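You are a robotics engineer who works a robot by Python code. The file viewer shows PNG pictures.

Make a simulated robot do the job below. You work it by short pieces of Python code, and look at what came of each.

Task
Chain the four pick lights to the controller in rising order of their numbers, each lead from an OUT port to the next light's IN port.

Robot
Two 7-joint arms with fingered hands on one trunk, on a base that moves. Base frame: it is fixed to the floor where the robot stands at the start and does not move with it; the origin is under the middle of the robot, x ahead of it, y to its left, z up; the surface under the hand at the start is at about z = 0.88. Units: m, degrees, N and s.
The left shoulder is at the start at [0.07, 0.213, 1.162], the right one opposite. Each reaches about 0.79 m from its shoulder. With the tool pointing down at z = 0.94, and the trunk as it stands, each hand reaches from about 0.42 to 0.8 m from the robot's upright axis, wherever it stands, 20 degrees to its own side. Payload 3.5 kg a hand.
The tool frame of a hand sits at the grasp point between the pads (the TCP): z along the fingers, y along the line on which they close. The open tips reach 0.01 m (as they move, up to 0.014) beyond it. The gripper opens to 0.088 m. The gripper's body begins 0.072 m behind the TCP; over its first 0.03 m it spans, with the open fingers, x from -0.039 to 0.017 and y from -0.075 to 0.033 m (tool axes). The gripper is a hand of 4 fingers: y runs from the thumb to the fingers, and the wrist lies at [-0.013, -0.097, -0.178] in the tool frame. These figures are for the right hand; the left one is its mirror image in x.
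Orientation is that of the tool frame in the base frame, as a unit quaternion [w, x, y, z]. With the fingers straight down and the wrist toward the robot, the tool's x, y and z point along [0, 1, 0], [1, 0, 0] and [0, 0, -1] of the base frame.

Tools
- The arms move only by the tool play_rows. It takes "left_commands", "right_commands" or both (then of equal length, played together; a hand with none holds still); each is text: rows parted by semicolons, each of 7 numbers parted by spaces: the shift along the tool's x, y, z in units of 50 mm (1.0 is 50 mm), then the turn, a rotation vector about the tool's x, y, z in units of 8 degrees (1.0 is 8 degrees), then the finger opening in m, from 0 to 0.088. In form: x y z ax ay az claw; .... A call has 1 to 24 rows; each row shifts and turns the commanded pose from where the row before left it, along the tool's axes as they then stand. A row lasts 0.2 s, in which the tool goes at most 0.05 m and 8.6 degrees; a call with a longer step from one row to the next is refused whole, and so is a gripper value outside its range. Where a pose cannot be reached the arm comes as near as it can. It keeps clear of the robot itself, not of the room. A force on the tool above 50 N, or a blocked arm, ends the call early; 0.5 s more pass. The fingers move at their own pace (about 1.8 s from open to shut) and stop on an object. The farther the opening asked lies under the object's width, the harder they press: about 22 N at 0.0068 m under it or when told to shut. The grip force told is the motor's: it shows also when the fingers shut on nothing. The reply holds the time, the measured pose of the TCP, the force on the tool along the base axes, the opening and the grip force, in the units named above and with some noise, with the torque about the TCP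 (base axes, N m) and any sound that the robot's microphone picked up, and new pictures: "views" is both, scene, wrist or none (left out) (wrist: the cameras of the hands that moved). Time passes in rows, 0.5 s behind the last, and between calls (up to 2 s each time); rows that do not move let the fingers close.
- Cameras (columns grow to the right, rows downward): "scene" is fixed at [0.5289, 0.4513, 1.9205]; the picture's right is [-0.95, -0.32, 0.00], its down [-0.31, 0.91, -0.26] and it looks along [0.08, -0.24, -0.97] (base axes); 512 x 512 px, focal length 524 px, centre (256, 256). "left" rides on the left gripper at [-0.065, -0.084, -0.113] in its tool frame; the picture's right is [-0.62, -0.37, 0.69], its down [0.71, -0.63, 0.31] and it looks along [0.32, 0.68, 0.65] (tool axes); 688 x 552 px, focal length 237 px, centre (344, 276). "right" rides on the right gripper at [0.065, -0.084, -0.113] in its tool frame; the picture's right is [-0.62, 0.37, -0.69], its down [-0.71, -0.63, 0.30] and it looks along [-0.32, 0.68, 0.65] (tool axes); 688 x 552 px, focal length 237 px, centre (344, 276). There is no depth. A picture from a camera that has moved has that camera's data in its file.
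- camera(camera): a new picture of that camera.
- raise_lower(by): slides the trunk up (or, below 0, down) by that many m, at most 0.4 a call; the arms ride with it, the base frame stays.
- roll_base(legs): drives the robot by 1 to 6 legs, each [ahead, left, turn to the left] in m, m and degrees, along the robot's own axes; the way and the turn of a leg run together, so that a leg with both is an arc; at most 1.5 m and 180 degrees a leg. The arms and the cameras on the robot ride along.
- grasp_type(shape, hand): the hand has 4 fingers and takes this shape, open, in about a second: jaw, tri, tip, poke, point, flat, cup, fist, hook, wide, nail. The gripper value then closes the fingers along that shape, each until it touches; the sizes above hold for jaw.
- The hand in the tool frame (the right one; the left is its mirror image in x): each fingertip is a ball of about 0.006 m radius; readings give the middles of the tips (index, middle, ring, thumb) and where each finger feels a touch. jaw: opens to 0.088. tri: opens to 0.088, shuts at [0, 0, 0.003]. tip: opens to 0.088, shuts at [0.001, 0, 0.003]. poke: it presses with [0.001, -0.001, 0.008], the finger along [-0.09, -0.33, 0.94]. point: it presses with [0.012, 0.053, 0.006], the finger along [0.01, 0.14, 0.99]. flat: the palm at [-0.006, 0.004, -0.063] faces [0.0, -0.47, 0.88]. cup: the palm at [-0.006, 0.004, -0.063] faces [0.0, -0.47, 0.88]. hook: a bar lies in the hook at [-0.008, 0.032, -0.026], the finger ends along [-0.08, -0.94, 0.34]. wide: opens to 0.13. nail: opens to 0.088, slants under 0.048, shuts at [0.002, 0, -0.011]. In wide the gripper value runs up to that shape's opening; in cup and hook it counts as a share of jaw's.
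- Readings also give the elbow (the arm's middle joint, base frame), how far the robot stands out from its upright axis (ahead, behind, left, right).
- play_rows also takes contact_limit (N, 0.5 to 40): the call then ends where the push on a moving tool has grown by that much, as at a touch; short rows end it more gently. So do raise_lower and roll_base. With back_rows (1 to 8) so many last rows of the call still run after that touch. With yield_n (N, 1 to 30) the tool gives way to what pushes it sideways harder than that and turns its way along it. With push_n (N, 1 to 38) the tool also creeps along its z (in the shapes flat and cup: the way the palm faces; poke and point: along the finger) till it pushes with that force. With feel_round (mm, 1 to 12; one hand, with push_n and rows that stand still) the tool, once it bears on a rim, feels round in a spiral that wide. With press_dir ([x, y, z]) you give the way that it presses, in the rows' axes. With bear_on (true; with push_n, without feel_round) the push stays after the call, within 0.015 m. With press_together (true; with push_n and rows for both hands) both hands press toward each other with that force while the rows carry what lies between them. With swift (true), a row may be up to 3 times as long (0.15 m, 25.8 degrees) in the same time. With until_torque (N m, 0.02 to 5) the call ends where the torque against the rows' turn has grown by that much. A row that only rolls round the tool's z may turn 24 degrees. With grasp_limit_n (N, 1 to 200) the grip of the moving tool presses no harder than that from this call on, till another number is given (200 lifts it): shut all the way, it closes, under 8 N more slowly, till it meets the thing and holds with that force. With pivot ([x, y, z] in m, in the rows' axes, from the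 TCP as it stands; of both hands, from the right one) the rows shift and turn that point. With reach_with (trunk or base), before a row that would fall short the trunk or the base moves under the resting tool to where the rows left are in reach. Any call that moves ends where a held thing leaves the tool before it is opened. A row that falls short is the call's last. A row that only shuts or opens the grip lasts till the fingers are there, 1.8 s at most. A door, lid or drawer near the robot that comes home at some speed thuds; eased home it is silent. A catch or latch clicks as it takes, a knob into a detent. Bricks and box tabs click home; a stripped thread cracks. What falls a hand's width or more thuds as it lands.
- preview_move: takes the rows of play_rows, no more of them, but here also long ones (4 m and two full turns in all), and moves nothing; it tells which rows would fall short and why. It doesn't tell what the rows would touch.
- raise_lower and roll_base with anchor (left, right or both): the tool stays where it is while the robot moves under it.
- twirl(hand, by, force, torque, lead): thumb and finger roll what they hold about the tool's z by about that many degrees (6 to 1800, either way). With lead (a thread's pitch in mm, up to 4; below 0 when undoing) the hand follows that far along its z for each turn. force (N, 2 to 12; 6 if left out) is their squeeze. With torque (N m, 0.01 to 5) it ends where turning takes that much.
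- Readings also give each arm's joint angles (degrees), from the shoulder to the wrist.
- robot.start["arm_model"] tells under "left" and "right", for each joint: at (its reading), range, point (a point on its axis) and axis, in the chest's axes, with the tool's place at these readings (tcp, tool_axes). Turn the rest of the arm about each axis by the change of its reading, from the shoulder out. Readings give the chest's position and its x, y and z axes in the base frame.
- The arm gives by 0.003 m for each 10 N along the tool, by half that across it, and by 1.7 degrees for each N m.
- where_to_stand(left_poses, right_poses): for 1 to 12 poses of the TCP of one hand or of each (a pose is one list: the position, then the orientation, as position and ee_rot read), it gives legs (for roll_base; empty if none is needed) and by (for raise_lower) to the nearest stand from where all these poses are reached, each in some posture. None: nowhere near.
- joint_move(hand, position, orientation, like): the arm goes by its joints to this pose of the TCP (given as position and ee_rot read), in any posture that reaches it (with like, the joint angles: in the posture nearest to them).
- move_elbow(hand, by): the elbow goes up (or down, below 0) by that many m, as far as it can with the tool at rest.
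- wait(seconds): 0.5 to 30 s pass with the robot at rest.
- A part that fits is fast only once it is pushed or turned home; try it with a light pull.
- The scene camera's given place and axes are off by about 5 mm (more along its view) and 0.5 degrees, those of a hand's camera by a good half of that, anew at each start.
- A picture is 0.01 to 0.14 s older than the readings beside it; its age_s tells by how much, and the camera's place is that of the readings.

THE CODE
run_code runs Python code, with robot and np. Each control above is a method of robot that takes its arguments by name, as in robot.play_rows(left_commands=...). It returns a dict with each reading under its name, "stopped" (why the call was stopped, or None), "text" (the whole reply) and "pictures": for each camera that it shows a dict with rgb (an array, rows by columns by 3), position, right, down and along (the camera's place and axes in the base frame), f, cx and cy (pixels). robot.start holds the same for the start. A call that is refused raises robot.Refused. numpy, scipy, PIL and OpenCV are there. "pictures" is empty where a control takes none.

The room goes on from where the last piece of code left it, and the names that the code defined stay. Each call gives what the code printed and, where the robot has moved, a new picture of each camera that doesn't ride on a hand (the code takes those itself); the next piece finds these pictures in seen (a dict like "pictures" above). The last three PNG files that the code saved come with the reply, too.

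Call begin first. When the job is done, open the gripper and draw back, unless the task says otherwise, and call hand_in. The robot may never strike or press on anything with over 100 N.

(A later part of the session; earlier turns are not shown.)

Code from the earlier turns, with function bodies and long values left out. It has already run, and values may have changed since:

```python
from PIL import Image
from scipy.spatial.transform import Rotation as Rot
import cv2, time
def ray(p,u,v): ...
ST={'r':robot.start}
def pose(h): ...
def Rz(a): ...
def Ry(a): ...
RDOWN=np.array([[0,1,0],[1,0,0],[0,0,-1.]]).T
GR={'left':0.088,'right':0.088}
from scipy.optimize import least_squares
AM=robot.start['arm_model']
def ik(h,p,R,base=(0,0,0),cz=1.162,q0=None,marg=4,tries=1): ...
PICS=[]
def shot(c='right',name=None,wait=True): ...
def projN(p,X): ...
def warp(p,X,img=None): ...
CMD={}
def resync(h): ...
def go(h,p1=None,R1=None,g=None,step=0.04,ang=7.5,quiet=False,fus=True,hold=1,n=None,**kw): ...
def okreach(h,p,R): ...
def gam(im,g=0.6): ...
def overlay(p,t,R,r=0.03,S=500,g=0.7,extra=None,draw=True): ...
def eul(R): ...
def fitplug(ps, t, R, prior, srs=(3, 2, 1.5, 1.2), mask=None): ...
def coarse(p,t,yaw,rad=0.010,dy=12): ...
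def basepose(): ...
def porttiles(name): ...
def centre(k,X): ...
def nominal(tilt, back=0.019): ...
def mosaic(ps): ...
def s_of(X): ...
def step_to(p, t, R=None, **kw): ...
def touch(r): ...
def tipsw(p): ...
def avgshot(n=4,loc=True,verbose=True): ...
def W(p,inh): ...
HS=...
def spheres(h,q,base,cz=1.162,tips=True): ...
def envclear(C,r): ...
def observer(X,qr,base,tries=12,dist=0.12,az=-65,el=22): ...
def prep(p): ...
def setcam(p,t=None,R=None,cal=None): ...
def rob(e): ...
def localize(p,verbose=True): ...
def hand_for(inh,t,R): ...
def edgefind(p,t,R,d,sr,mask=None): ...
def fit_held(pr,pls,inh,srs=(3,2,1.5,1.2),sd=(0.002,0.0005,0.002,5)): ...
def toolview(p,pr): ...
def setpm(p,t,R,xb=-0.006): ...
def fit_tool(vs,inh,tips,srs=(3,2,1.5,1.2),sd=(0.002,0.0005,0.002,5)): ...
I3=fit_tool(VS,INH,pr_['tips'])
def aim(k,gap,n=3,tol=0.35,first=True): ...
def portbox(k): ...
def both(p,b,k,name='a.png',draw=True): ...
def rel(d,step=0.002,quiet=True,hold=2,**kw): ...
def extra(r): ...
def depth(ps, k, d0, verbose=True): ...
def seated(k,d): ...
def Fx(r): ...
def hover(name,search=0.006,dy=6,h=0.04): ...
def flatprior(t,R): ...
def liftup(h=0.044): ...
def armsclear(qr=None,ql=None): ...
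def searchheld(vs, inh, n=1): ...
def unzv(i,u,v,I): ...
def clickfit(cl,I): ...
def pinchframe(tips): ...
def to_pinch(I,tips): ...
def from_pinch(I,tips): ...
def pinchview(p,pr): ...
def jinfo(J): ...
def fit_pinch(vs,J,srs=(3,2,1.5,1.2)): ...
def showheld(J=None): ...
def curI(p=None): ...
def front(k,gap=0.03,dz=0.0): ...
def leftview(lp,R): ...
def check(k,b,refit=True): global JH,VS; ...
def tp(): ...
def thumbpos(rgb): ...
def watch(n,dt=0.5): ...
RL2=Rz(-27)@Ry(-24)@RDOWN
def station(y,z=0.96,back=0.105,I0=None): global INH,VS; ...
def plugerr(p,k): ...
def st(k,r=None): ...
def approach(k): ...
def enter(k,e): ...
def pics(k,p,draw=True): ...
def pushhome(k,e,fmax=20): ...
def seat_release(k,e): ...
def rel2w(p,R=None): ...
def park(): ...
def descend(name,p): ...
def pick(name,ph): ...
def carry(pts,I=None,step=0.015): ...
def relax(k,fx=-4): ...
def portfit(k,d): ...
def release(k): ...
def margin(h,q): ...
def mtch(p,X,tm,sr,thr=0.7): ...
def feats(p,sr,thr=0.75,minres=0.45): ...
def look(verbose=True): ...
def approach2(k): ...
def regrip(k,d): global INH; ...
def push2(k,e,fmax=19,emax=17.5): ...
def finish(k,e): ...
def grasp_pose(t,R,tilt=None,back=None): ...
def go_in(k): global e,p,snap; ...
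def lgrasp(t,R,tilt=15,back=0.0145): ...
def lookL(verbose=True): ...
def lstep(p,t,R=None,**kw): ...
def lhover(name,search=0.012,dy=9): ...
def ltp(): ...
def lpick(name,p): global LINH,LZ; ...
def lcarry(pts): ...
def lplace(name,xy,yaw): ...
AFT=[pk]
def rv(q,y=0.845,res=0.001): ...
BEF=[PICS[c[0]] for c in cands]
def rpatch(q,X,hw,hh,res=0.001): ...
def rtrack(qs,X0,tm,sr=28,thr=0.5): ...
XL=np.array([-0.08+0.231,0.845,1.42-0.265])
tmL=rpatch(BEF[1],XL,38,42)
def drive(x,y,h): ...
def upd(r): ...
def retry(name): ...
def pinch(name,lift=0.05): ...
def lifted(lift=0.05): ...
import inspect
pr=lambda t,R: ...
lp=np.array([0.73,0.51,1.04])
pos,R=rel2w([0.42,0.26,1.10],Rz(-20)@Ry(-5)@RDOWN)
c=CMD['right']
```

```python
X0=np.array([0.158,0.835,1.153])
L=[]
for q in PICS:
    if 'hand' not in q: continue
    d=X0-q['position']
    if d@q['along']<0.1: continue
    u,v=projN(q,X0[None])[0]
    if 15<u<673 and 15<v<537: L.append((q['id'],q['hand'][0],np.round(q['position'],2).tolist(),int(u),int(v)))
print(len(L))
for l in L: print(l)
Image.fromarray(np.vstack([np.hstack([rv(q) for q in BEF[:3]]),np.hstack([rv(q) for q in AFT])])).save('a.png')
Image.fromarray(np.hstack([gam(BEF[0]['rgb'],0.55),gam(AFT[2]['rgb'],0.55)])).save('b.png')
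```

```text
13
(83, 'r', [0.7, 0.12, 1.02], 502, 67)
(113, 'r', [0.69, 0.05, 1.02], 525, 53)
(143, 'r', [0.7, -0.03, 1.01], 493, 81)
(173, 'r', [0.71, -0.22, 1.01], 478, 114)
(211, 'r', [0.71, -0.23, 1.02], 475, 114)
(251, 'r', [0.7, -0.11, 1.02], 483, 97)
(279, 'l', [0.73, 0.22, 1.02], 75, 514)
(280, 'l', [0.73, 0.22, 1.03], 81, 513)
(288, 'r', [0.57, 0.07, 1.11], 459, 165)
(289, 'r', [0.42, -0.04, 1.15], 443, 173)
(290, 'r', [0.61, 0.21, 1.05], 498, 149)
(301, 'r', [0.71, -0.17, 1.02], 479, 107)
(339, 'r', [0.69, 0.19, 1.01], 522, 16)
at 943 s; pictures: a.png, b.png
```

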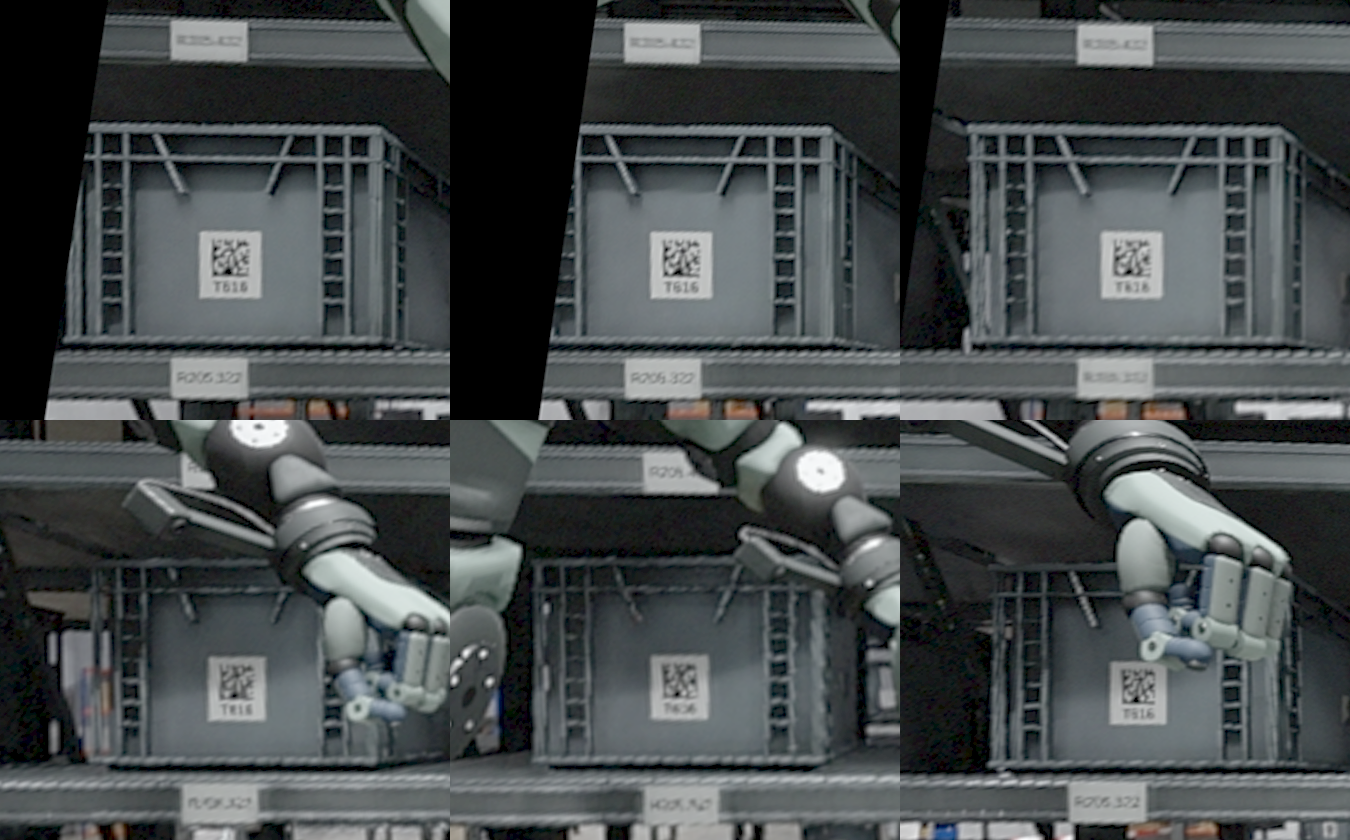

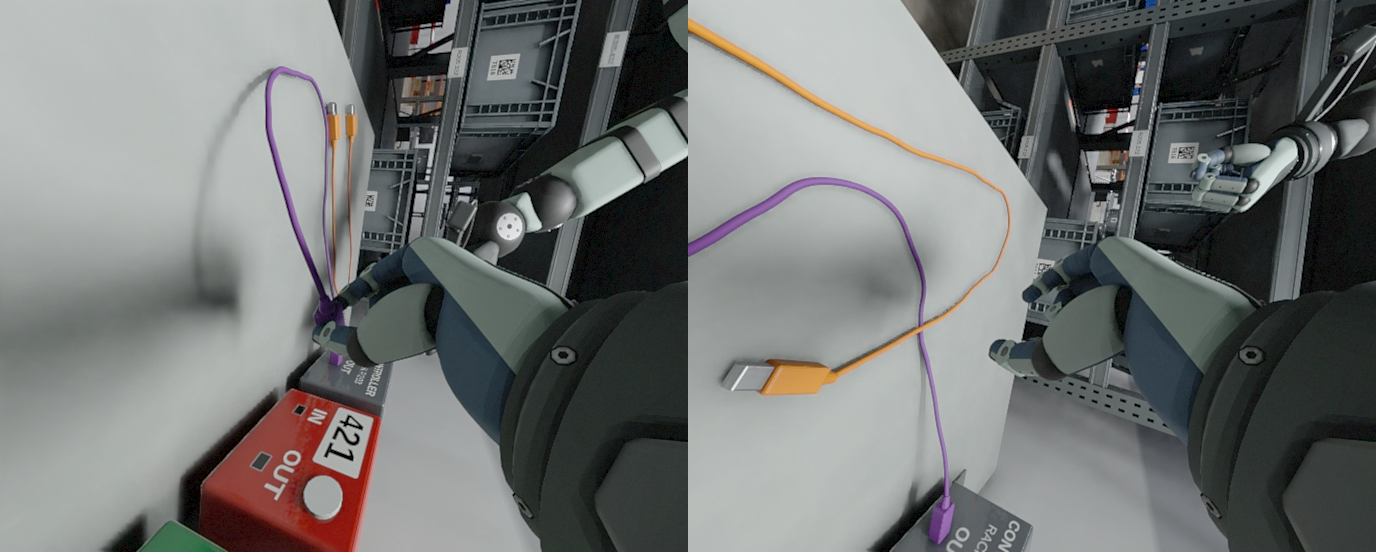

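```python
pos,R=rel2w([0.40,0.20,1.12],Ry(-15)@RDOWN)
if okreach('left',pos,R): r=go('left',pos,R,step=0.03,quiet=True)
pos,R=rel2w([0.40,-0.20,1.12],Ry(-15)@RDOWN)
if okreach('right',pos,R): r=go('right',pos,R,step=0.03,quiet=True)
print(r['stands out'],r['left_joint angles'],r['right_joint angles'],r['left_elbow'],r['right_elbow'],armsclear())
for hd in range(15,91,15):
    o=[]
    for h in ('left','right'):
        C_,r_,_,_=spheres(h,r[h+'_joint angles'],(0.10,0.15,hd));o+=[(C_[:,1]+r_).max(),(C_[:,1]-r_).min(),(C_[:,0]-r_).min(),(C_[:,2]-r_).min()]
    print(hd,np.round(o,3))
print(HS)
```

```text
left hand would fall short: row 1, 2 (row 1: the arm would meet the robot's body; short by 0.016 m and 5.0 degrees; the last pose is in reach with the trunk moved by -0.05 m; with reach_with the robot looks for a place from which the rows are in reach)
right hand would fall short: row 2, 3, 4 (row 2: joint 1, 4 at its end (1 is at the shoulder); short by 0.025 m and 16.0 degrees; the last pose is in reach with the trunk moved by -0.05 m; with reach_with the robot looks for a place from which the rows are in reach)
[0.633, 0.265, 0.344, 0.273] [133.3, -4.1, -24.0, 94.3, -60.9, 12.6, -30.3] [136.1, -9.3, 17.0, 114.7, -5.4, 29.5, -65.8] [0.4163, 0.4965, 1.3423] [0.506, 0.1449, 1.3509] 0.289
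15 [ 0.611  0.308  0.047  1.023  0.302 -0.103  0.158  0.924]
30 [ 0.691  0.304 -0.011  1.023  0.431 -0.065  0.202  0.924]
45 [ 0.739  0.284 -0.066  1.023  0.544 -0.017  0.235  0.924]
60 [ 0.776  0.252 -0.114  1.023  0.631  0.039  0.255  0.924]
75 [ 0.804  0.207 -0.152  1.023  0.688  0.097  0.214  0.924]
90 [ 0.789  0.155 -0.253  1.023  0.71   0.155  0.085  0.924]
[[-0.008  0.012 -0.03   0.032]
 [-0.008 -0.02  -0.04   0.032]
 [-0.008 -0.01  -0.075  0.04 ]
 [-0.012 -0.05  -0.11   0.045]
 [-0.013 -0.08  -0.155  0.045]
 [-0.013 -0.097 -0.178  0.05 ]
 [ 0.065 -0.084 -0.113  0.028]
 [ 0.04  -0.09  -0.145  0.025]
 [ 0.     0.     0.     0.02 ]]
at 943 s; pictures: scene
```

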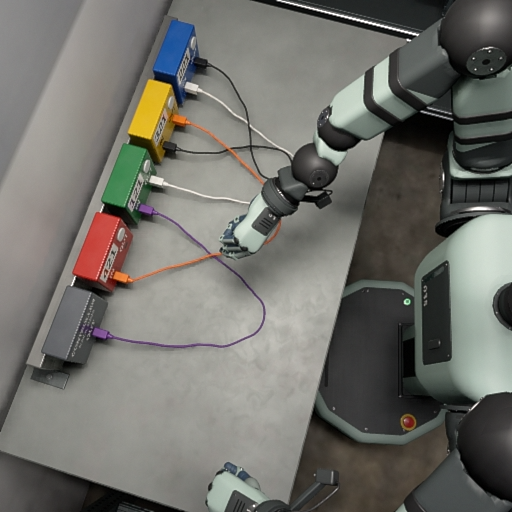

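```python
r=ST['r'];print(r['stands out'],r['left_position'],r['right_position'])
for hd in range(15,91,15):
    o=[]
    for h in ('left','right'):
        C_,r_,_,_=spheres(h,r[h+'_joint angles'],(0.10,0.13,hd));o+=[(C_[:,1]+r_).max(),(C_[:,1]-r_).min(),(C_[:,0]-r_).min(),(C_[:,2]-r_).min()]
    print(hd,np.round(o,3))
# what is behind the robot's start: look at early pictures for the -x side
for q in PICS:
    if 'hand' in q and q['along'][0]<-0.05: print(q['id'],q['hand'],np.round(q['position'],2),np.round(q['along'],2),end=' | ')
Image.fromarray(np.hstack([gam(AFT[1]['rgb'],0.55),gam(PICS[301]['rgb'],0.55)])).save('b.png')
```

```text
[0.476, 0.265, 0.373, 0.315] [0.5176, 0.5805, 1.1001] [0.6533, 0.2253, 1.0656]
15 [ 0.569  0.264  0.047  1.083  0.172 -0.144  0.158  1.049]
30 [ 0.608  0.284 -0.011  1.083  0.29  -0.085  0.202  1.049]
45 [ 0.651  0.264 -0.066  1.083  0.4   -0.037  0.235  1.049]
60 [ 0.665  0.232 -0.114  1.083  0.493  0.019  0.255  1.049]
75 [ 0.645  0.187 -0.203  1.083  0.564  0.077  0.259  1.049]
90 [ 0.592  0.135 -0.282  1.083  0.607  0.135  0.177  1.049]
279 left [0.73 0.22 1.02] [-0.05  0.83 -0.55] | 290 right [0.61 0.21 1.05] [-0.11  0.93 -0.35] |
at 943 s; pictures: b.png
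```

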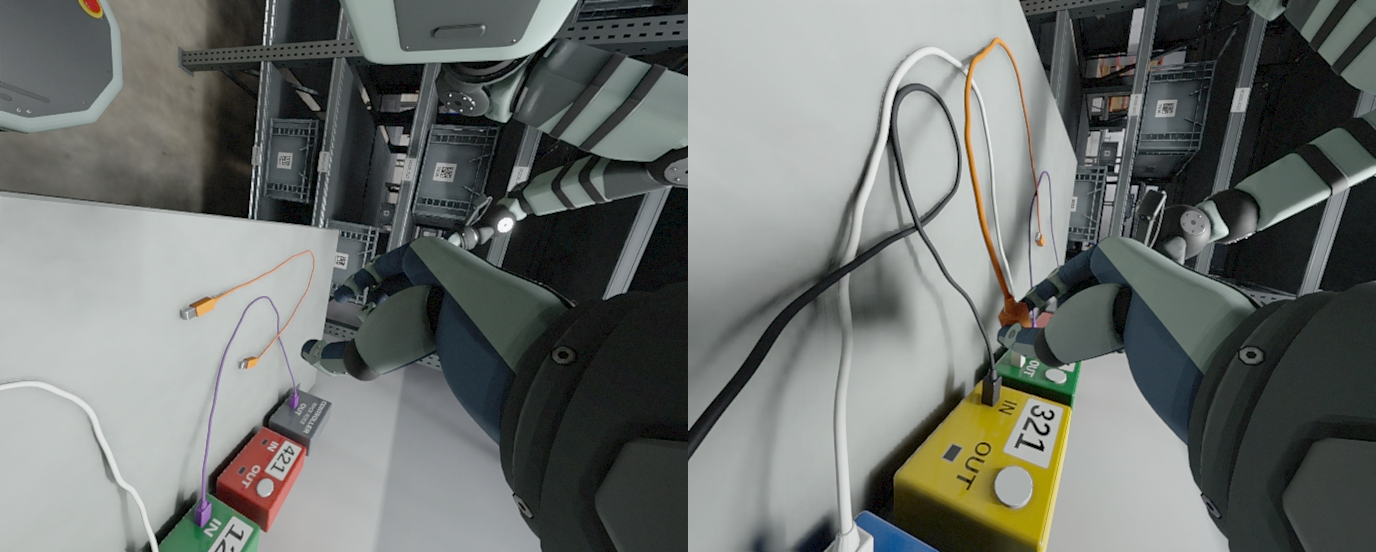

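```python
drive(0.09,0.13,45)
a=shot('left');b=shot('right')
Image.fromarray(np.hstack([gam(a['rgb'],0.6),gam(b['rgb'],0.6)])).save('a.png')
```

```text
None [0.0897, 0.1304, 45.9] [0.475, 0.265, 0.373, 0.314] [0.3965, 0.0697, 1.4374] []
at 950 s; pictures: scene, a.png
```

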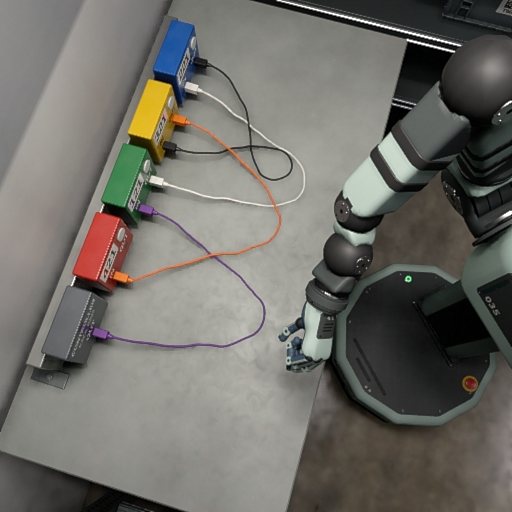

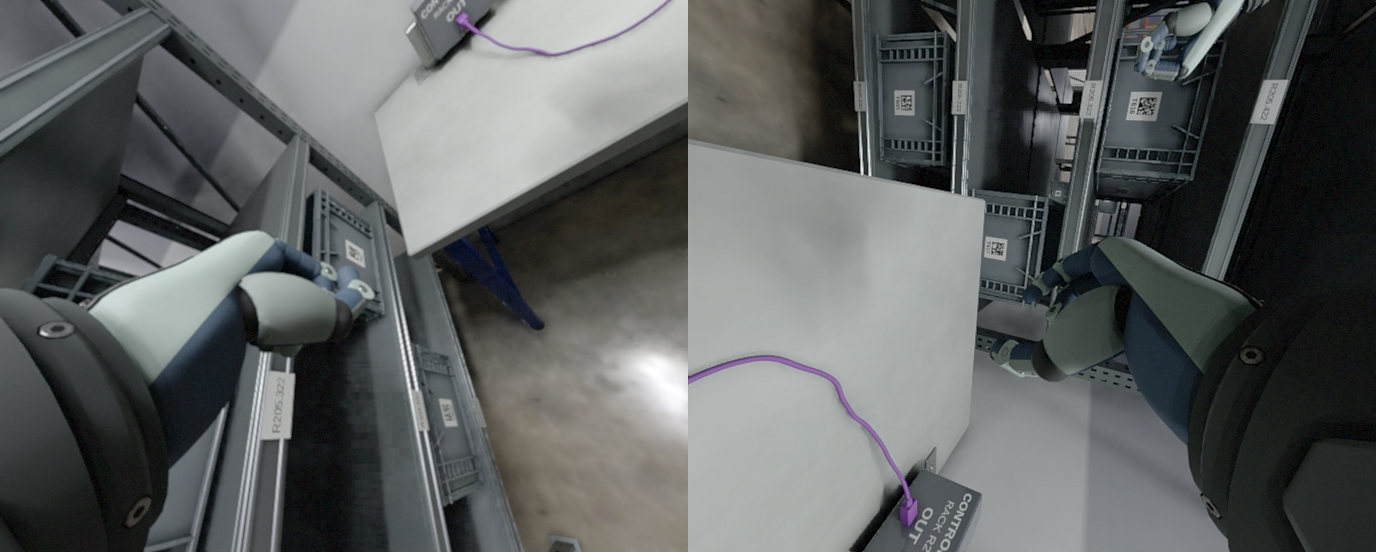

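```python
drive(0.06,0.05,90)
def Rfwd(pitch,yaw=90,roll=0): return Rz(yaw)@Ry(pitch-90)@RDOWN@Rz(roll)
print(np.round(Rfwd(30),2),np.round(RDOWN,2))
b=basepose();print(ST['r']['right_position'],ST['r']['left_position'],ST['r']['right_joint angles'])
for P_ in [(0.25,0.62,1.2),(0.25,0.66,1.28),(0.15,0.66,1.28)]:
    for pit in (30,45):
        e,q=ik('right',P_,Rfwd(pit),b);C_,r_,_,_=spheres('right',q,b);print(P_,pit,e,q,np.round(envclear(C_,r_).min(0),3),armsclear(qr=q))
a=shot('left');b=shot('right')
Image.fromarray(np.hstack([gam(a['rgb'],0.6),gam(b['rgb'],0.6)])).save('a.png')
```

```text
None [0.0605, 0.0458, 90.1] [0.475, 0.265, 0.373, 0.314] [0.3188, 0.2168, 1.4378] []
[[-1.    0.    0.  ]
 [ 0.    0.5   0.87]
 [ 0.    0.87 -0.5 ]] [[ 0.  1.  0.]
 [ 1.  0.  0.]
 [ 0.  0. -1.]]
[0.1806, 0.5052, 1.0657] [-0.1975, 0.469, 1.1004] [165.9, 9.3, -1.1, 139.2, -27.8, 16.7, -92.9]
(0.25, 0.62, 1.2) 30 0.0 [159.  20.  16. 129.  12.  64. -14.] [0.538 0.248 0.538 0.179 0.571] 0.29
(0.25, 0.62, 1.2) 45 6.5 [166. -19. -14. 124. -16.  40.  10.] [0.542 0.248 0.631 0.175 0.571] 0.157
(0.25, 0.66, 1.28) 30 0.0 [166. -18. -11. 115.  -5.  45.  16.] [0.542 0.248 0.631 0.139 0.571] 0.16
(0.25, 0.66, 1.28) 45 9.4 [166. -19. -19. 107. -20.  22.  14.] [0.542 0.248 0.631 0.134 0.571] 0.159
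(0.15, 0.66, 1.28) 30 0.0 [159.   3.  33. 110.  40.  44.  10.] [0.542 0.248 0.631 0.141 0.571] 0.21
(0.15, 0.66, 1.28) 45 0.0 [165.   1.  28. 103.  30.  19.   5.] [0.542 0.248 0.631 0.139 0.571] 0.203
at 959 s; pictures: scene, a.png
```

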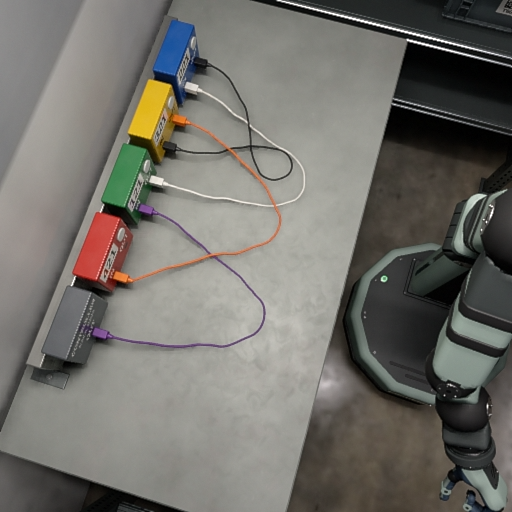

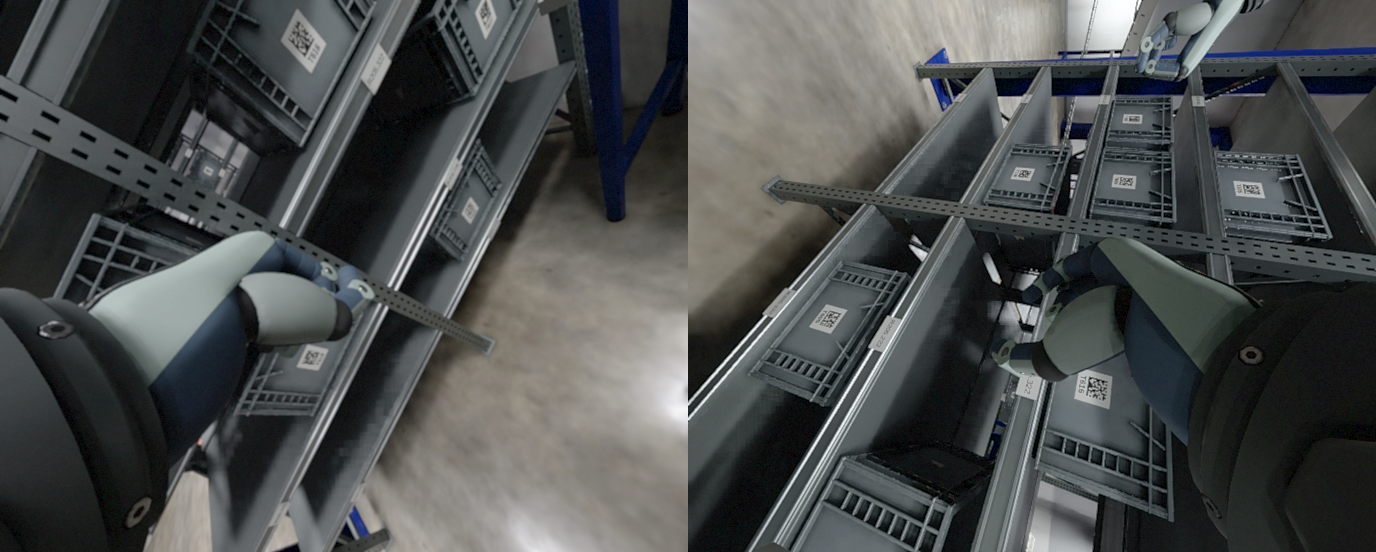

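```python
CV=[]
def cview(P_,R_,h='right'):
    if not okreach(h,P_,R_): return None
    r=go(h,P_,R_,step=0.03,ang=6,hold=3,quiet=True)
    q=[shot(h) for i in range(2)];p=dict(q[0]);p['rgb']=np.mean([x['rgb'] for x in q],0).astype(np.uint8);CV.append(p)
    print(np.round(p['position'],3),r[h+'_joint angles'],r[h+'_elbow'],extra(r));return p
go('right',np.array([0.19,0.60,1.14]),Rfwd(45),step=0.03,ang=6,quiet=True) if okreach('right',np.array([0.19,0.60,1.14]),Rfwd(45)) else None
for P_,pit in [((0.24,0.66,1.18),20),((0.08,0.68,1.20),15),((0.10,0.68,1.33),22)]:
    cview(np.array(P_),Rfwd(pit))
Image.fromarray(np.vstack([np.hstack([gam(q['rgb'],0.6) for q in CV[:2]]),np.hstack([gam(q['rgb'],0.6) for q in CV[-2:]])])).save('a.png')
```

```text
[0.175 0.525 1.142] [144.2, 1.3, 16.7, 119.4, 52.7, 78.8, 37.7] [0.2704, 0.3132, 1.383] []
[0.013 0.551 1.147] [119.2, 7.3, 63.4, 98.2, 67.9, 86.6, 4.3] [0.2825, 0.3837, 1.294] []
[0.036 0.545 1.296] [145.9, 10.5, 55.7, 97.5, 50.8, 53.6, -6.8] [0.3045, 0.2986, 1.3964] []
at 968 s; pictures: scene, a.png
```

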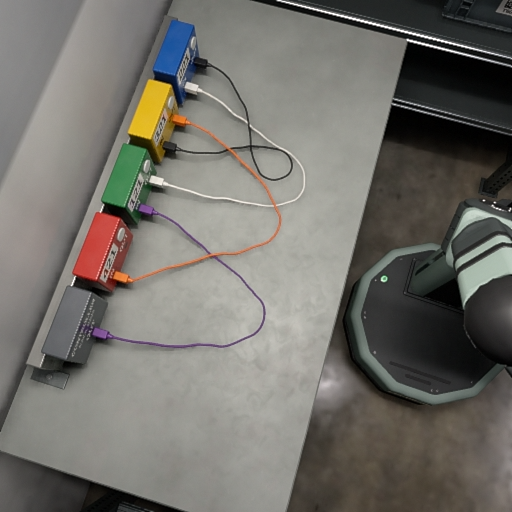

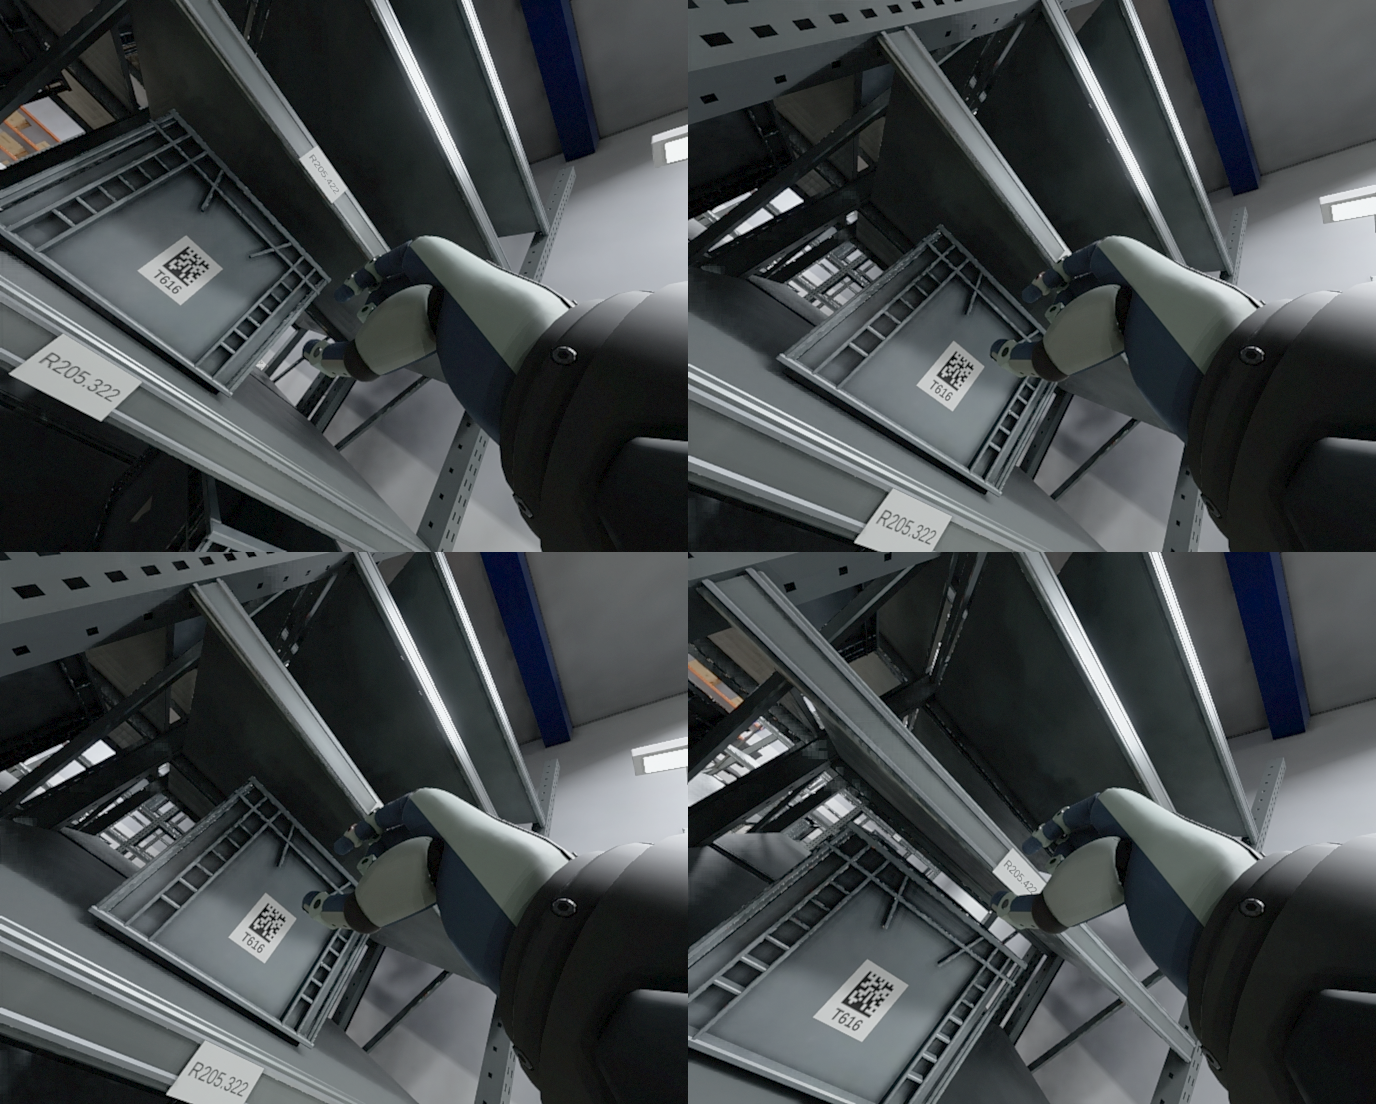

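```python
def rv2(q,y,x0=-0.2,x1=0.42,res=0.001,g=0.55):
    Xg,Zg_=np.meshgrid(np.arange(x0,x1,res),np.arange(1.45,0.97,-res));return gam(warp(q,np.stack([Xg,0*Xg+y,Zg_],-1)),g).copy()
for q in CV:
    prep(q);setcam(q)
Image.fromarray(np.vstack([np.hstack([rv2(CV[0],0.88),rv2(CV[1],0.88)]),np.hstack([rv2(CV[2],0.88),rv2(CV[0],0.81)])])).save('a.png')
print(rtrack(CV,np.array([0.141,0.885,1.153]),tmL))
print(rtrack(BEF,np.array([0.158,0.835,1.153]),tmL))
```

```text
(array([0.1416, 0.8714, 1.1529]), np.float64(0.5), 3)
(array([0.158 , 0.8349, 1.1533]), np.float64(0.2), 6)
at 968 s; pictures: a.png
```

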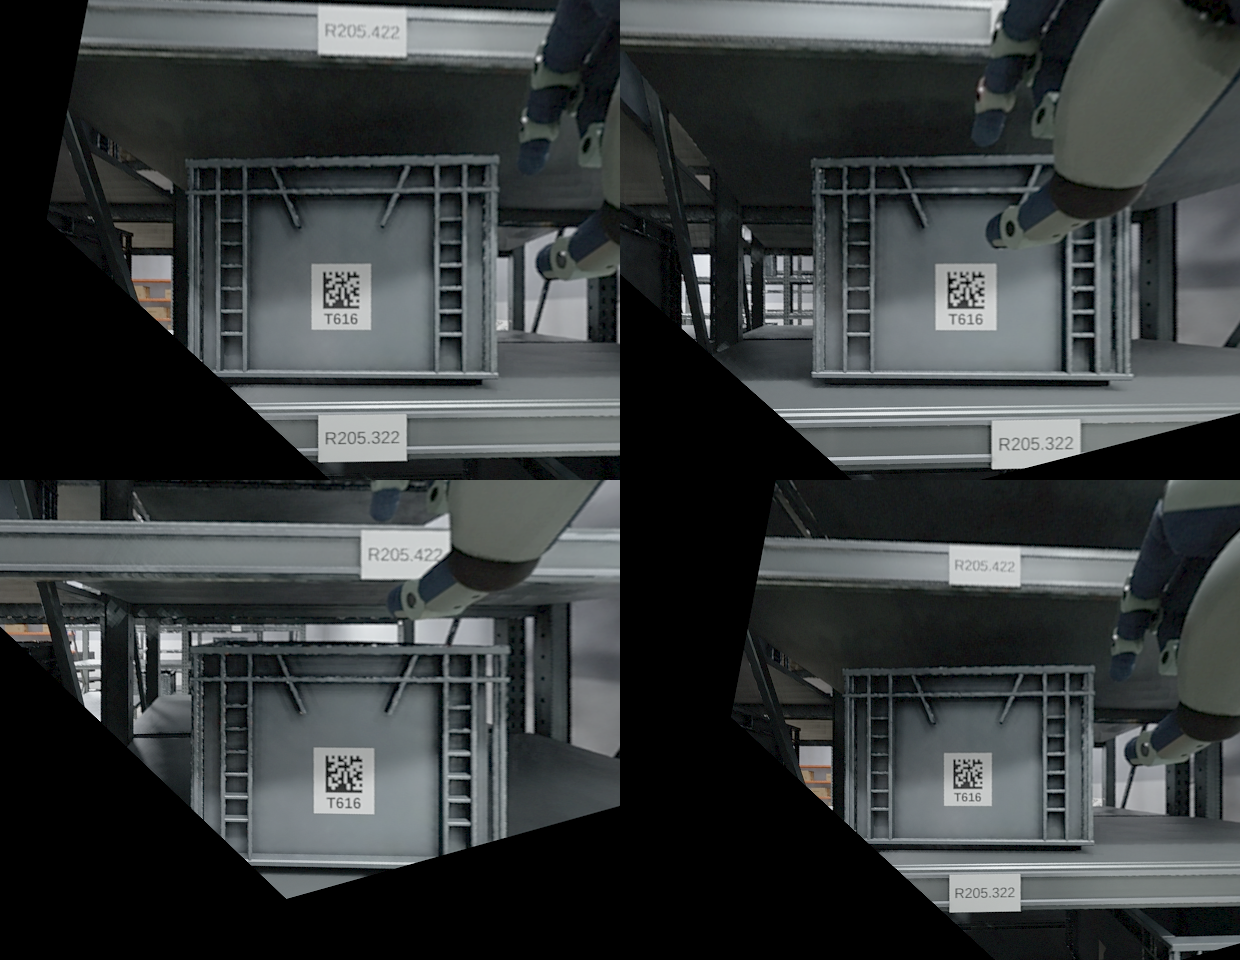

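```python
q0=CV[0]
def onY(q,X,y):
    o=q['position'];d=X-o;return o+d*(y-o[1])/d[1]
def px2X(u,v,y=0.88): return np.array([-0.2+u*1e-3,y,1.45-v*1e-3])
FE={}
for name,(u,v),y,hw,hh in [('lab',(341,297),0.871,36,38),('tl',(222,182),0.862,30,24),('tr',(462,180),0.862,30,24),('bl',(232,345),0.862,20,32),('br',(458,345),0.862,28,32),('r3',(362,438),0.805,42,22),('r4',(362,31),0.805,42,24)]:
    X=onY(q0,px2X(u,v),y)
    for it in range(3):
        tm=rpatch(q0,X,hw,hh);o=rtrack(CV,X,tm,sr=14,thr=0.45)
        if o is None: break
        X=onY(q0,px2X(u,v),o[0][1])
    print(name,None if o is None else (np.round(o[0],4),o[1:]));FE[name]=(X,rpatch(q0,X,hw,hh))
def match(q,X,tm,sr=30):
    hh,hw=(tm.shape[0]-1)//2,(tm.shape[1]-1)//2
    c=cv2.matchTemplate(rpatch(q,X,hw+sr,hh+sr),cv2.GaussianBlur(tm,(0,0),1.5),cv2.TM_CCOEFF_NORMED);j,i=np.unravel_index(c.argmax(),c.shape)
    if i in(0,c.shape[1]-1) or j in(0,c.shape[0]-1): return None
    di=0.5*(c[j,i-1]-c[j,i+1])/(c[j,i-1]-2*c[j,i]+c[j,i+1]);dj=0.5*(c[j-1,i]-c[j+1,i])/(c[j-1,i]-2*c[j,i]+c[j+1,i])
    return projN(q,X+np.array([i+di-sr,0,-(j+dj-sr)])*1e-3),float(c.max()),(round(i+di-sr,1),round(-(j+dj-sr),1))
for q in BEF+[PICS[301],PICS[339]]:
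    d=np.array([0.016,-0.036,0]) if q['id']<270 else np.zeros(3)
    o=[]
    for n,(X,tm) in FE.items():
        m=match(q,X+(d if n[0]!='r' else 0),tm,16);o.append((n,None if m is None else (round(m[1],2),tuple(map(float,m[2])))))
    print(q['id'],o)
```

```text
lab (array([0.1417, 0.8714, 1.1527]), (np.float64(0.5), 3))
tl (array([0.0278, 0.8653, 1.2628]), (np.float64(0.7), 3))
tr (array([0.2568, 0.8589, 1.2623]), (np.float64(0.0), 2))
bl (array([0.038 , 0.865 , 1.1062]), (np.float64(0.3), 2))
br (array([0.2527, 0.8574, 1.107 ]), (np.float64(0.2), 2))
r3 (array([0.1649, 0.7972, 1.0415]), (np.float64(0.2), 2))
r4 None
83 [('lab', (0.81, (-0.4, 0.9))), ('tl', None), ('tr', (0.91, (4.3, -0.4))), ('bl', (0.83, (-6.5, -0.8))), ('br', (0.7, (5.2, -1.6))), ('r3', (0.89, (1.1, -2.0))), ('r4', (0.94, (-5.0, -0.4)))]
113 [('lab', (0.82, (-0.2, 0.5))), ('tl', (0.21, (-4.8, 3.1))), ('tr', (0.91, (4.0, -0.7))), ('bl', (0.38, (-4.9, -1.1))), ('br', (0.73, (4.8, -1.6))), ('r3', (0.91, (1.1, -2.3))), ('r4', (0.93, (-4.6, -0.7)))]
143 [('lab', (0.81, (-0.0, 1.0))), ('tl', (0.88, (-6.1, 4.1))), ('tr', (0.88, (4.0, -0.4))), ('bl', (0.84, (-5.2, -0.5))), ('br', (0.67, (4.5, -1.4))), ('r3', (0.93, (0.7, -2.3))), ('r4', (0.91, (-4.0, -0.6)))]
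173 [('lab', (0.8, (-0.7, 0.9))), ('tl', (0.85, (-5.7, 3.1))), ('tr', (0.86, (2.7, -0.6))), ('bl', (0.84, (-5.4, -1.2))), ('br', (0.65, (2.3, -0.9))), ('r3', (0.92, (-0.4, -2.6))), ('r4', (0.89, (-4.7, -1.1)))]
211 [('lab', (0.82, (0.2, 1.2))), ('tl', (0.85, (-4.7, 3.4))), ('tr', (0.85, (3.6, -0.5))), ('bl', (0.82, (-3.9, -0.9))), ('br', (0.6, (2.7, -0.6))), ('r3', (0.87, (0.7, -2.0))), ('r4', (0.89, (-3.7, -1.0)))]
251 [('lab', (0.81, (0.2, 0.2))), ('tl', (0.86, (-5.2, 2.9))), ('tr', (0.88, (4.0, -1.3))), ('bl', (0.85, (-4.7, -1.6))), ('br', (0.68, (4.1, -1.8))), ('r3', (0.92, (0.7, -2.9))), ('r4', (0.89, (-3.6, -1.7)))]
301 [('lab', (0.94, (-0.3, -1.1))), ('tl', (0.79, (-2.0, -1.1))), ('tr', (0.84, (-0.5, -1.1))), ('bl', (0.8, (-0.5, -2.7))), ('br', (0.67, (-0.2, -1.6))), ('r3', (0.92, (-0.1, -3.7))), ('r4', (0.9, (-4.5, -2.3)))]
339 [('lab', (0.95, (-0.3, 0.4))), ('tl', None), ('tr', (0.88, (-0.4, 0.9))), ('bl', None), ('br', (0.66, (0.5, -0.8))), ('r3', (0.79, (10.6, -1.9))), ('r4', None)]
at 968 s; pictures: none, as the robot has not moved
```

```python
def cratefit(qs,d0,sr=16,yaw0=0):
    ob=[];XLb=FE['lab'][0]
    for k,q in enumerate(qs):
        for n,(X,tm) in FE.items():
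            if n=='r4': continue
            Xp=X if n[0]=='r' else XLb+d0+Rz(yaw0)@(X-XLb)
            m=match(q,Xp,tm,sr)
            if m and m[1]>0.62 and not(n=='r3' and m[1]<0.85): ob.append((k,n,m[0]))
    def f(v):
        o=[]
        for k,n,uv in ob:
            q=qs[k];X=FE[n][0]
            if n[0]!='r': X=XLb+[v[0]/1e3,v[1]/1e3,0]+Rz(v[2])@(X-XLb)
            X=q['position']+Rot.from_rotvec(v[3+3*k:6+3*k]/1e3).as_matrix()@(X-q['position'])
            o+=list((projN(q,X)-uv)/0.3)
        return np.r_[o,v[3:]/4]
    s_=least_squares(f,np.r_[d0[:2]*1e3,yaw0,np.zeros(3*len(qs))],loss='soft_l1');v=s_.x
    cen=np.array([0,0.19,0]);dc=v[:2]+((Rz(v[2])@cen-cen)*1e3)[:2]
    print('label shift mm',np.round(v[:2],1),'yaw %.1f'%v[2],'centre shift',np.round(dc,1),'|%.1f|'%np.linalg.norm(dc),'n',len(ob),'sd',np.round(np.sqrt(np.diag(np.linalg.inv(s_.jac.T@s_.jac)))[:3],1),'rms %.2f'%np.sqrt(np.mean(s_.fun**2)))
    return v[:3]
vb=cratefit(BEF,np.array([0.016,-0.036,0]),yaw0=2)
cratefit([PICS[301],PICS[339],AFT[0]],np.zeros(3));cratefit(CV,np.zeros(3))
```

```text
label shift mm [ 22.1 -47.6] yaw 3.0 centre shift [ 12.2 -47.9] |49.4| n 32 sd [1.  1.5 0.2] rms 0.58
label shift mm [ 3.1 -7.1] yaw -0.1 centre shift [ 3.5 -7.1] |8.0| n 14 sd [1.7 2.8 0.4] rms 0.49
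label shift mm [ 0.  -0.6] yaw 0.0 centre shift [-0.  -0.6] |0.6| n 13 sd [0.4 0.4 0.3] rms 0.63
at 968 s; pictures: none, as the robot has not moved
```

```python
def onYp(q,u,v,y):
    o,d=ray(q,u,v);return o+d*(y-o[1])/d[1]
print('post/beam junction',onYp(CV[1],192,33,0.797),onYp(CV[1],215,26,0.797),onYp(CV[2],16,30,0.797),onYp(CV[2],62,16,0.797))
print('rim L,R',onY(q0,px2X(187,160),0.867),onY(q0,px2X(497,157),0.857),'foot',onY(q0,px2X(482,386),0.868))
def Rflat(h,toe=18):
    s_=1 if h=='right' else -1
    f=Rz(s_*toe)@np.array([0,1.,0]);n=Rz(s_*toe)@np.array([-s_,0,0.])
    ft=np.array([0,0.882,0.471]);nt=np.array([0,-0.471,0.882])
    return np.c_[f,n,np.cross(f,n)]@np.linalg.inv(np.c_[ft,nt,np.cross(ft,nt)])
TIPF=np.array([0,0.088,-0.016])
for bb in [(0.13,0.15,90),(0.13,0.2,90),(0.13,0.1,90)]:
  for h,x in (('right',0.32),('left',-0.035)):
    for y in (0.76,0.93):
        Rr=Rflat(h);P_=np.array([x,y,1.17])-Rr@TIPF
        e,q=ik(h,P_,Rr,bb,tries=6);C_,r_,_,_=spheres(h,q,bb)
        print(bb,h,y,np.round(P_,3),e,q,'elbow',np.round(C_[14],2),'wrist',np.round(C_[5],2),'cam',np.round(C_[6],2))
print(AM['left']['range'])
```

```text
post/beam junction [-0.176   0.797   1.3501] [-0.1776  0.797   1.3806] [-0.1775  0.797   1.3453] [-0.1785  0.797   1.3772]
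rim L,R [-0.0062  0.867   1.2846] [0.2891 0.857  1.2832] foot [0.2784 0.868  1.0666]
(0.13, 0.15, 90) right 0.76 [0.289 0.676 1.17 ] 0.0 [122.  74.  50. 120. -12.   0.   3.] elbow [0.62 0.32 1.2 ] wrist [0.45 0.55 1.16] cam [0.38 0.57 1.24]
(0.13, 0.15, 90) right 0.93 [0.289 0.846 1.17 ] 0.0 [102.  45.  64.  71. -18. -17.  14.] elbow [0.53 0.44 1.2 ] wrist [0.44 0.72 1.16] cam [0.38 0.74 1.24]
(0.13, 0.15, 90) left 0.76 [-0.004  0.676  1.17 ] 0.0 [142.  21. -16. 117. -76.  18.  22.] elbow [-0.2   0.41  1.36] wrist [-0.16  0.55  1.16] cam [-0.1   0.57  1.23]
(0.13, 0.15, 90) left 0.93 [-0.004  0.846  1.17 ] 0.0 [118.  23.   8.  65. -55.   6.  50.] elbow [-0.19  0.47  1.27] wrist [-0.16  0.72  1.15] cam [-0.1   0.74  1.23]
(0.13, 0.2, 90) right 0.76 [0.289 0.676 1.17 ] 0.0 [131.  84.  45. 131.  -6.   2.   0.] elbow [0.63 0.32 1.18] wrist [0.45 0.55 1.16] cam [0.38 0.57 1.24]
(0.13, 0.2, 90) right 0.93 [0.289 0.846 1.17 ] 0.0 [105.  55.  64.  88. -15. -10.   9.] elbow [0.57 0.46 1.2 ] wrist [0.45 0.72 1.16] cam [0.39 0.74 1.23]
(0.13, 0.2, 90) left 0.76 [-0.004  0.676  1.17 ] 0.0 [147.  23. -21. 130. -80.  15.  11.] elbow [-0.21  0.44  1.37] wrist [-0.16  0.55  1.16] cam [-0.1   0.57  1.23]
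(0.13, 0.2, 90) left 0.93 [-0.004  0.846  1.17 ] 0.0 [128.  23.   1.  83. -60.  12.  42.] elbow [-0.2   0.5   1.31] wrist [-0.16  0.72  1.16] cam [-0.1   0.74  1.24]
(0.13, 0.1, 90) right 0.76 [0.289 0.676 1.17 ] 0.0 [116.  66.  54. 108. -15.  -3.   6.] elbow [0.6  0.3  1.21] wrist [0.45 0.55 1.16] cam [0.39 0.57 1.24]
(0.13, 0.1, 90) right 0.93 [0.289 0.846 1.17 ] 0.0 [ 94.  34.  75.  48. -14. -28.  13.] elbow [0.49 0.43 1.17] wrist [0.44 0.72 1.16] cam [0.38 0.74 1.24]
(0.13, 0.1, 90) left 0.76 [-0.004  0.676  1.17 ] 0.0 [137.  22.  -9. 104. -69.  17.  31.] elbow [-0.2   0.38  1.34] wrist [-0.16  0.55  1.15] cam [-0.1   0.57  1.23]
(0.13, 0.1, 90) left 0.93 [-0.004  0.846  1.17 ] 0.0 [103.  23.  30.  40. -46. -12.  50.] elbow [-0.18  0.45  1.2 ] wrist [-0.16  0.72  1.16] cam [-0.1   0.74  1.23]
[[-66.0, 170.0], [-23.0, 147.0], [-147.0, 147.0], [2.0, 144.0], [-84.0, 84.0], [-115.0, 115.0], [-172.0, 172.0]]
at 968 s; pictures: none, as the robot has not moved
```

```python
def rackclear(h,q=None,b=None):
    q=ST['r'][h+'_joint angles'] if q is None else q;b=basepose() if b is None else b
    C_,r_,_,_=spheres(h,q,b,ST['r']['chest position'][2],tips=False)
    def box(lo,hi): return (np.linalg.norm(np.maximum(np.maximum(np.array(lo)-C_,C_-np.array(hi)),0),axis=1)-r_).min()
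    return dict(post=round(box([-0.25,0.78,0],[-0.175,0.86,3]),3),shelf=round(box([-1,0.795,1.0],[1,1.4,1.07]),3),top=round(box([-1,0.795,1.335],[1,1.4,1.4]),3),table=round(box([0.41,-0.42,0.8],[1,0.67,0.93]),3))
go('right',CMD['right'][0]+[0.08,-0.07,-0.08],step=0.03,quiet=True)
for h in ('left','right'):
    GR[h]=0.088;r=upd(robot.grasp_type(shape='flat',hand=h));resync(h);print(r[h+'_fingertips'],r[h+'_finger_gap'])
for h,x in (('right',0.335-0.06),('left',-0.05-0.06)):
    Rr=Rflat(h,10);P_=np.array([x,0.68,1.175])-Rr@TIPF
    if okreach(h,P_,Rr):
        r=go(h,P_,Rr,step=0.02,ang=6,contact_limit=None) if False else go(h,P_,Rr,step=0.02,ang=6)
        print(r[h+'_elbow'],r['stands out'],rackclear(h))
```

```text
[[-0.0103, 0.0753, -0.0143], [0.0082, 0.0819, -0.0099], [0.0266, 0.073, -0.0109], [-0.0344, 0.0471, -0.0388]] 0.0804
[[0.0086, 0.079, -0.0179], [-0.0085, 0.0829, -0.0098], [-0.0292, 0.0769, -0.0151], [0.0411, 0.0433, -0.0384]] 0.0
r t=977.1 p [0.23   0.6021 1.1775] F [0.5, -0.1, -0.1] T [-0.02, -0.03, -0.04] gap 0.0 gf 0.1  
   err mm [-2.4  0.8  2.5] deg 0.6 J [139.4, 65.4, 28.0, 119.3, -20.5, 10.6, 8.6] cz 1.161
    ["right joints allow a turn about the tool's z of: [230.0, -120.0]"]
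[0.5333, 0.2273, 1.2469] [0.641, 0.265, 0.372, 0.553] {'post': np.float64(0.442), 'shelf': np.float64(0.189), 'top': np.float64(0.222), 'table': np.float64(0.18)}
l t=980.9 p [-0.0676  0.6009  1.1759] F [0.3, 0.3, 0.0] T [-0.03, -0.02, 0.0] gap 0.0 gf 0.0  
   err mm [-0.2 -0.4  0.9] deg 0.3 J [144.1, 17.7, -12.8, 118.4, -70.2, 29.4, 25.5] cz 1.1609
    ["left joints allow a turn about the tool's z of: [130.0, -220.0]"]
[-0.2489, 0.3045, 1.3722] [0.641, 0.265, 0.384, 0.553] {'post': np.float64(0.166), 'shelf': np.float64(0.19), 'top': np.float64(0.225), 'table': np.float64(0.531)}
at 981 s; pictures: scene
```

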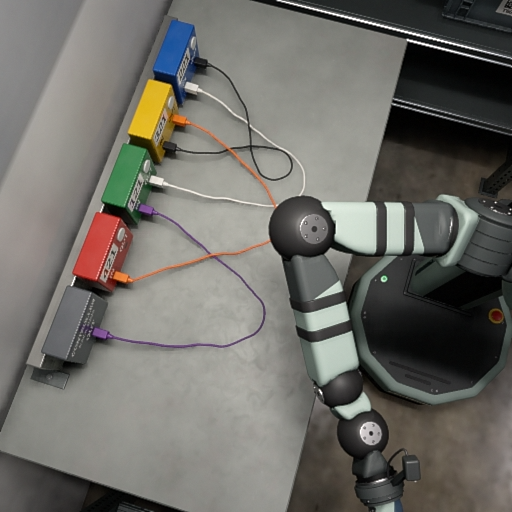

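```python
r=upd(robot.roll_base(legs=[[0.085,-0.06,0]],contact_limit=6));resync('left');resync('right');print(r['stopped'],basepose(),r['stands out'],extra(r))
def tipw(h): 
    p_,R_=pose(h);return np.array(ST['r'][h+'_fingertips'])@R_.T+p_
for h in ('left','right'): print(h,np.round(tipw(h),3).tolist(),rackclear(h))
a=shot('left');b=shot('right')
for q in (a,b): prep(q);setcam(q)
def drawpts(q,X):
    im=gam(q['rgb'],0.6).copy()
    for u,v in projN(q,np.array(X)):
        if 0<=u<688 and 0<=v<552: cv2.circle(im,(int(u),int(v)),2,(255,0,0),-1)
    return im
XX=[[x,y,z] for x,y in ((-0.006,0.867),(0.289,0.857),(-0.177,0.797)) for z in np.arange(1.07,1.29,0.03)]
Image.fromarray(np.hstack([drawpts(a,XX),drawpts(b,XX)])).save('a.png')
```

```text
None [0.121, 0.132, 89.8] [0.641, 0.265, 0.385, 0.553] []
left [[-0.052, 0.756, 1.185], [-0.05, 0.764, 1.167], [-0.052, 0.757, 1.148], [-0.06, 0.717, 1.209]] {'post': np.float64(0.126), 'shelf': np.float64(0.118), 'top': np.float64(0.166), 'table': np.float64(0.475)}
right [[0.335, 0.758, 1.187], [0.334, 0.767, 1.169], [0.336, 0.759, 1.149], [0.342, 0.719, 1.212]] {'post': np.float64(0.479), 'shelf': np.float64(0.119), 'top': np.float64(0.165), 'table': np.float64(0.179)}
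at 984 s; pictures: scene, a.png
```

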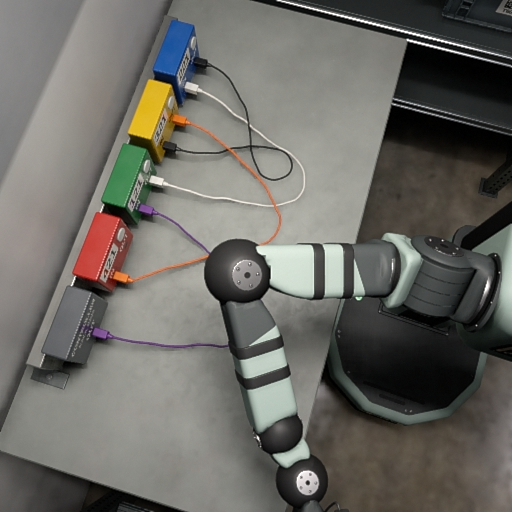

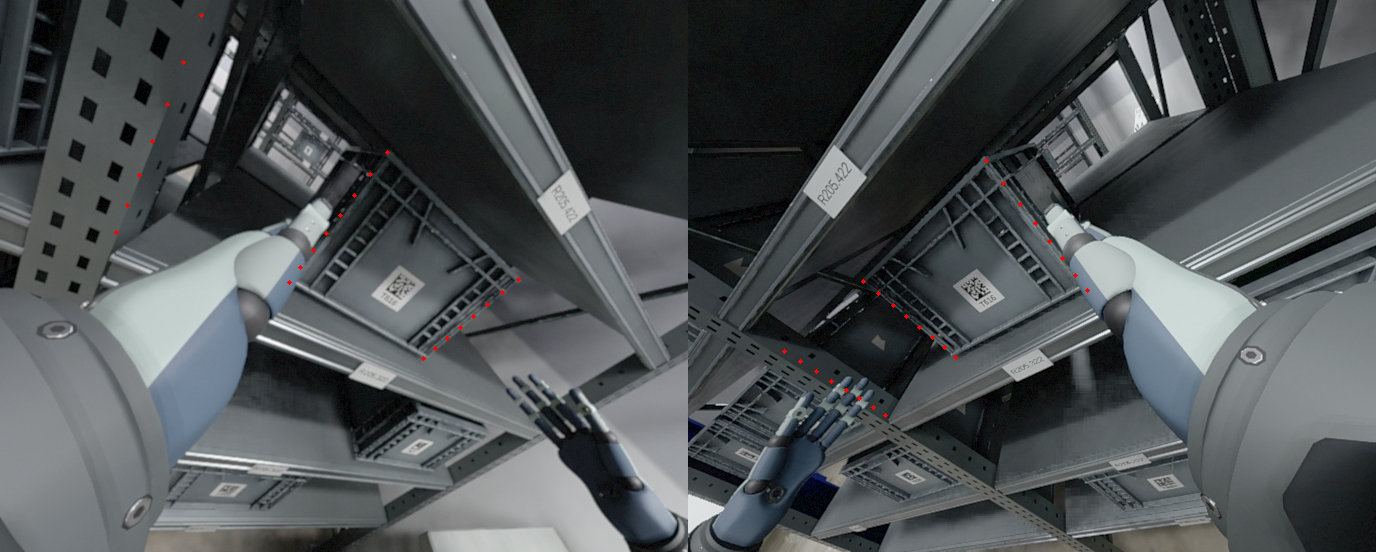

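```python
for uv in [(165,2),(97,288)]:
    o,d=ray(a,*uv);print('post edge',np.round(o+d*(-0.177-o[0])/d[0],3))
def rackclear(h,q=None,b=None):
    q=ST['r'][h+'_joint angles'] if q is None else q;b=basepose() if b is None else b
    C_,r_,_,_=spheres(h,q,b,ST['r']['chest position'][2],tips=False)
    def box(lo,hi): return round(float((np.linalg.norm(np.maximum(np.maximum(np.array(lo)-C_,C_-np.array(hi)),0),axis=1)-r_).min()),3)
    return dict(post=box([-0.25,0.76,0],[-0.175,0.86,3]),shelf=box([-1,0.795,1.0],[1,1.4,1.07]),top=box([-1,0.795,1.335],[1,1.4,1.4]),table=box([0.41,-0.42,0.8],[1,0.67,0.93]))
TG={}
for h,x in (('right',0.318),('left',-0.032)):
    c=CMD[h];d=np.array([x,0.917,1.168])-tipw(h)[1];TG[h]=c[0]+d
    e,q=ik(h,TG[h],c[1],basepose());print(h,e,q,rackclear(h,q),okreach(h,TG[h],c[1]))
```

```text
post edge [-0.177  0.758  1.24 ]
post edge [-0.177  0.801  0.998]
right 0.0 [114.  40.  42.  76. -27.  -0.  25.] {'post': 0.454, 'shelf': 0.055, 'top': 0.093, 'table': 0.171} True
left 0.0 [125.  14.   1.  74. -49.  21.  55.] {'post': 0.034, 'shelf': 0.057, 'top': 0.09, 'table': 0.479} True
at 984 s; pictures: scene
```

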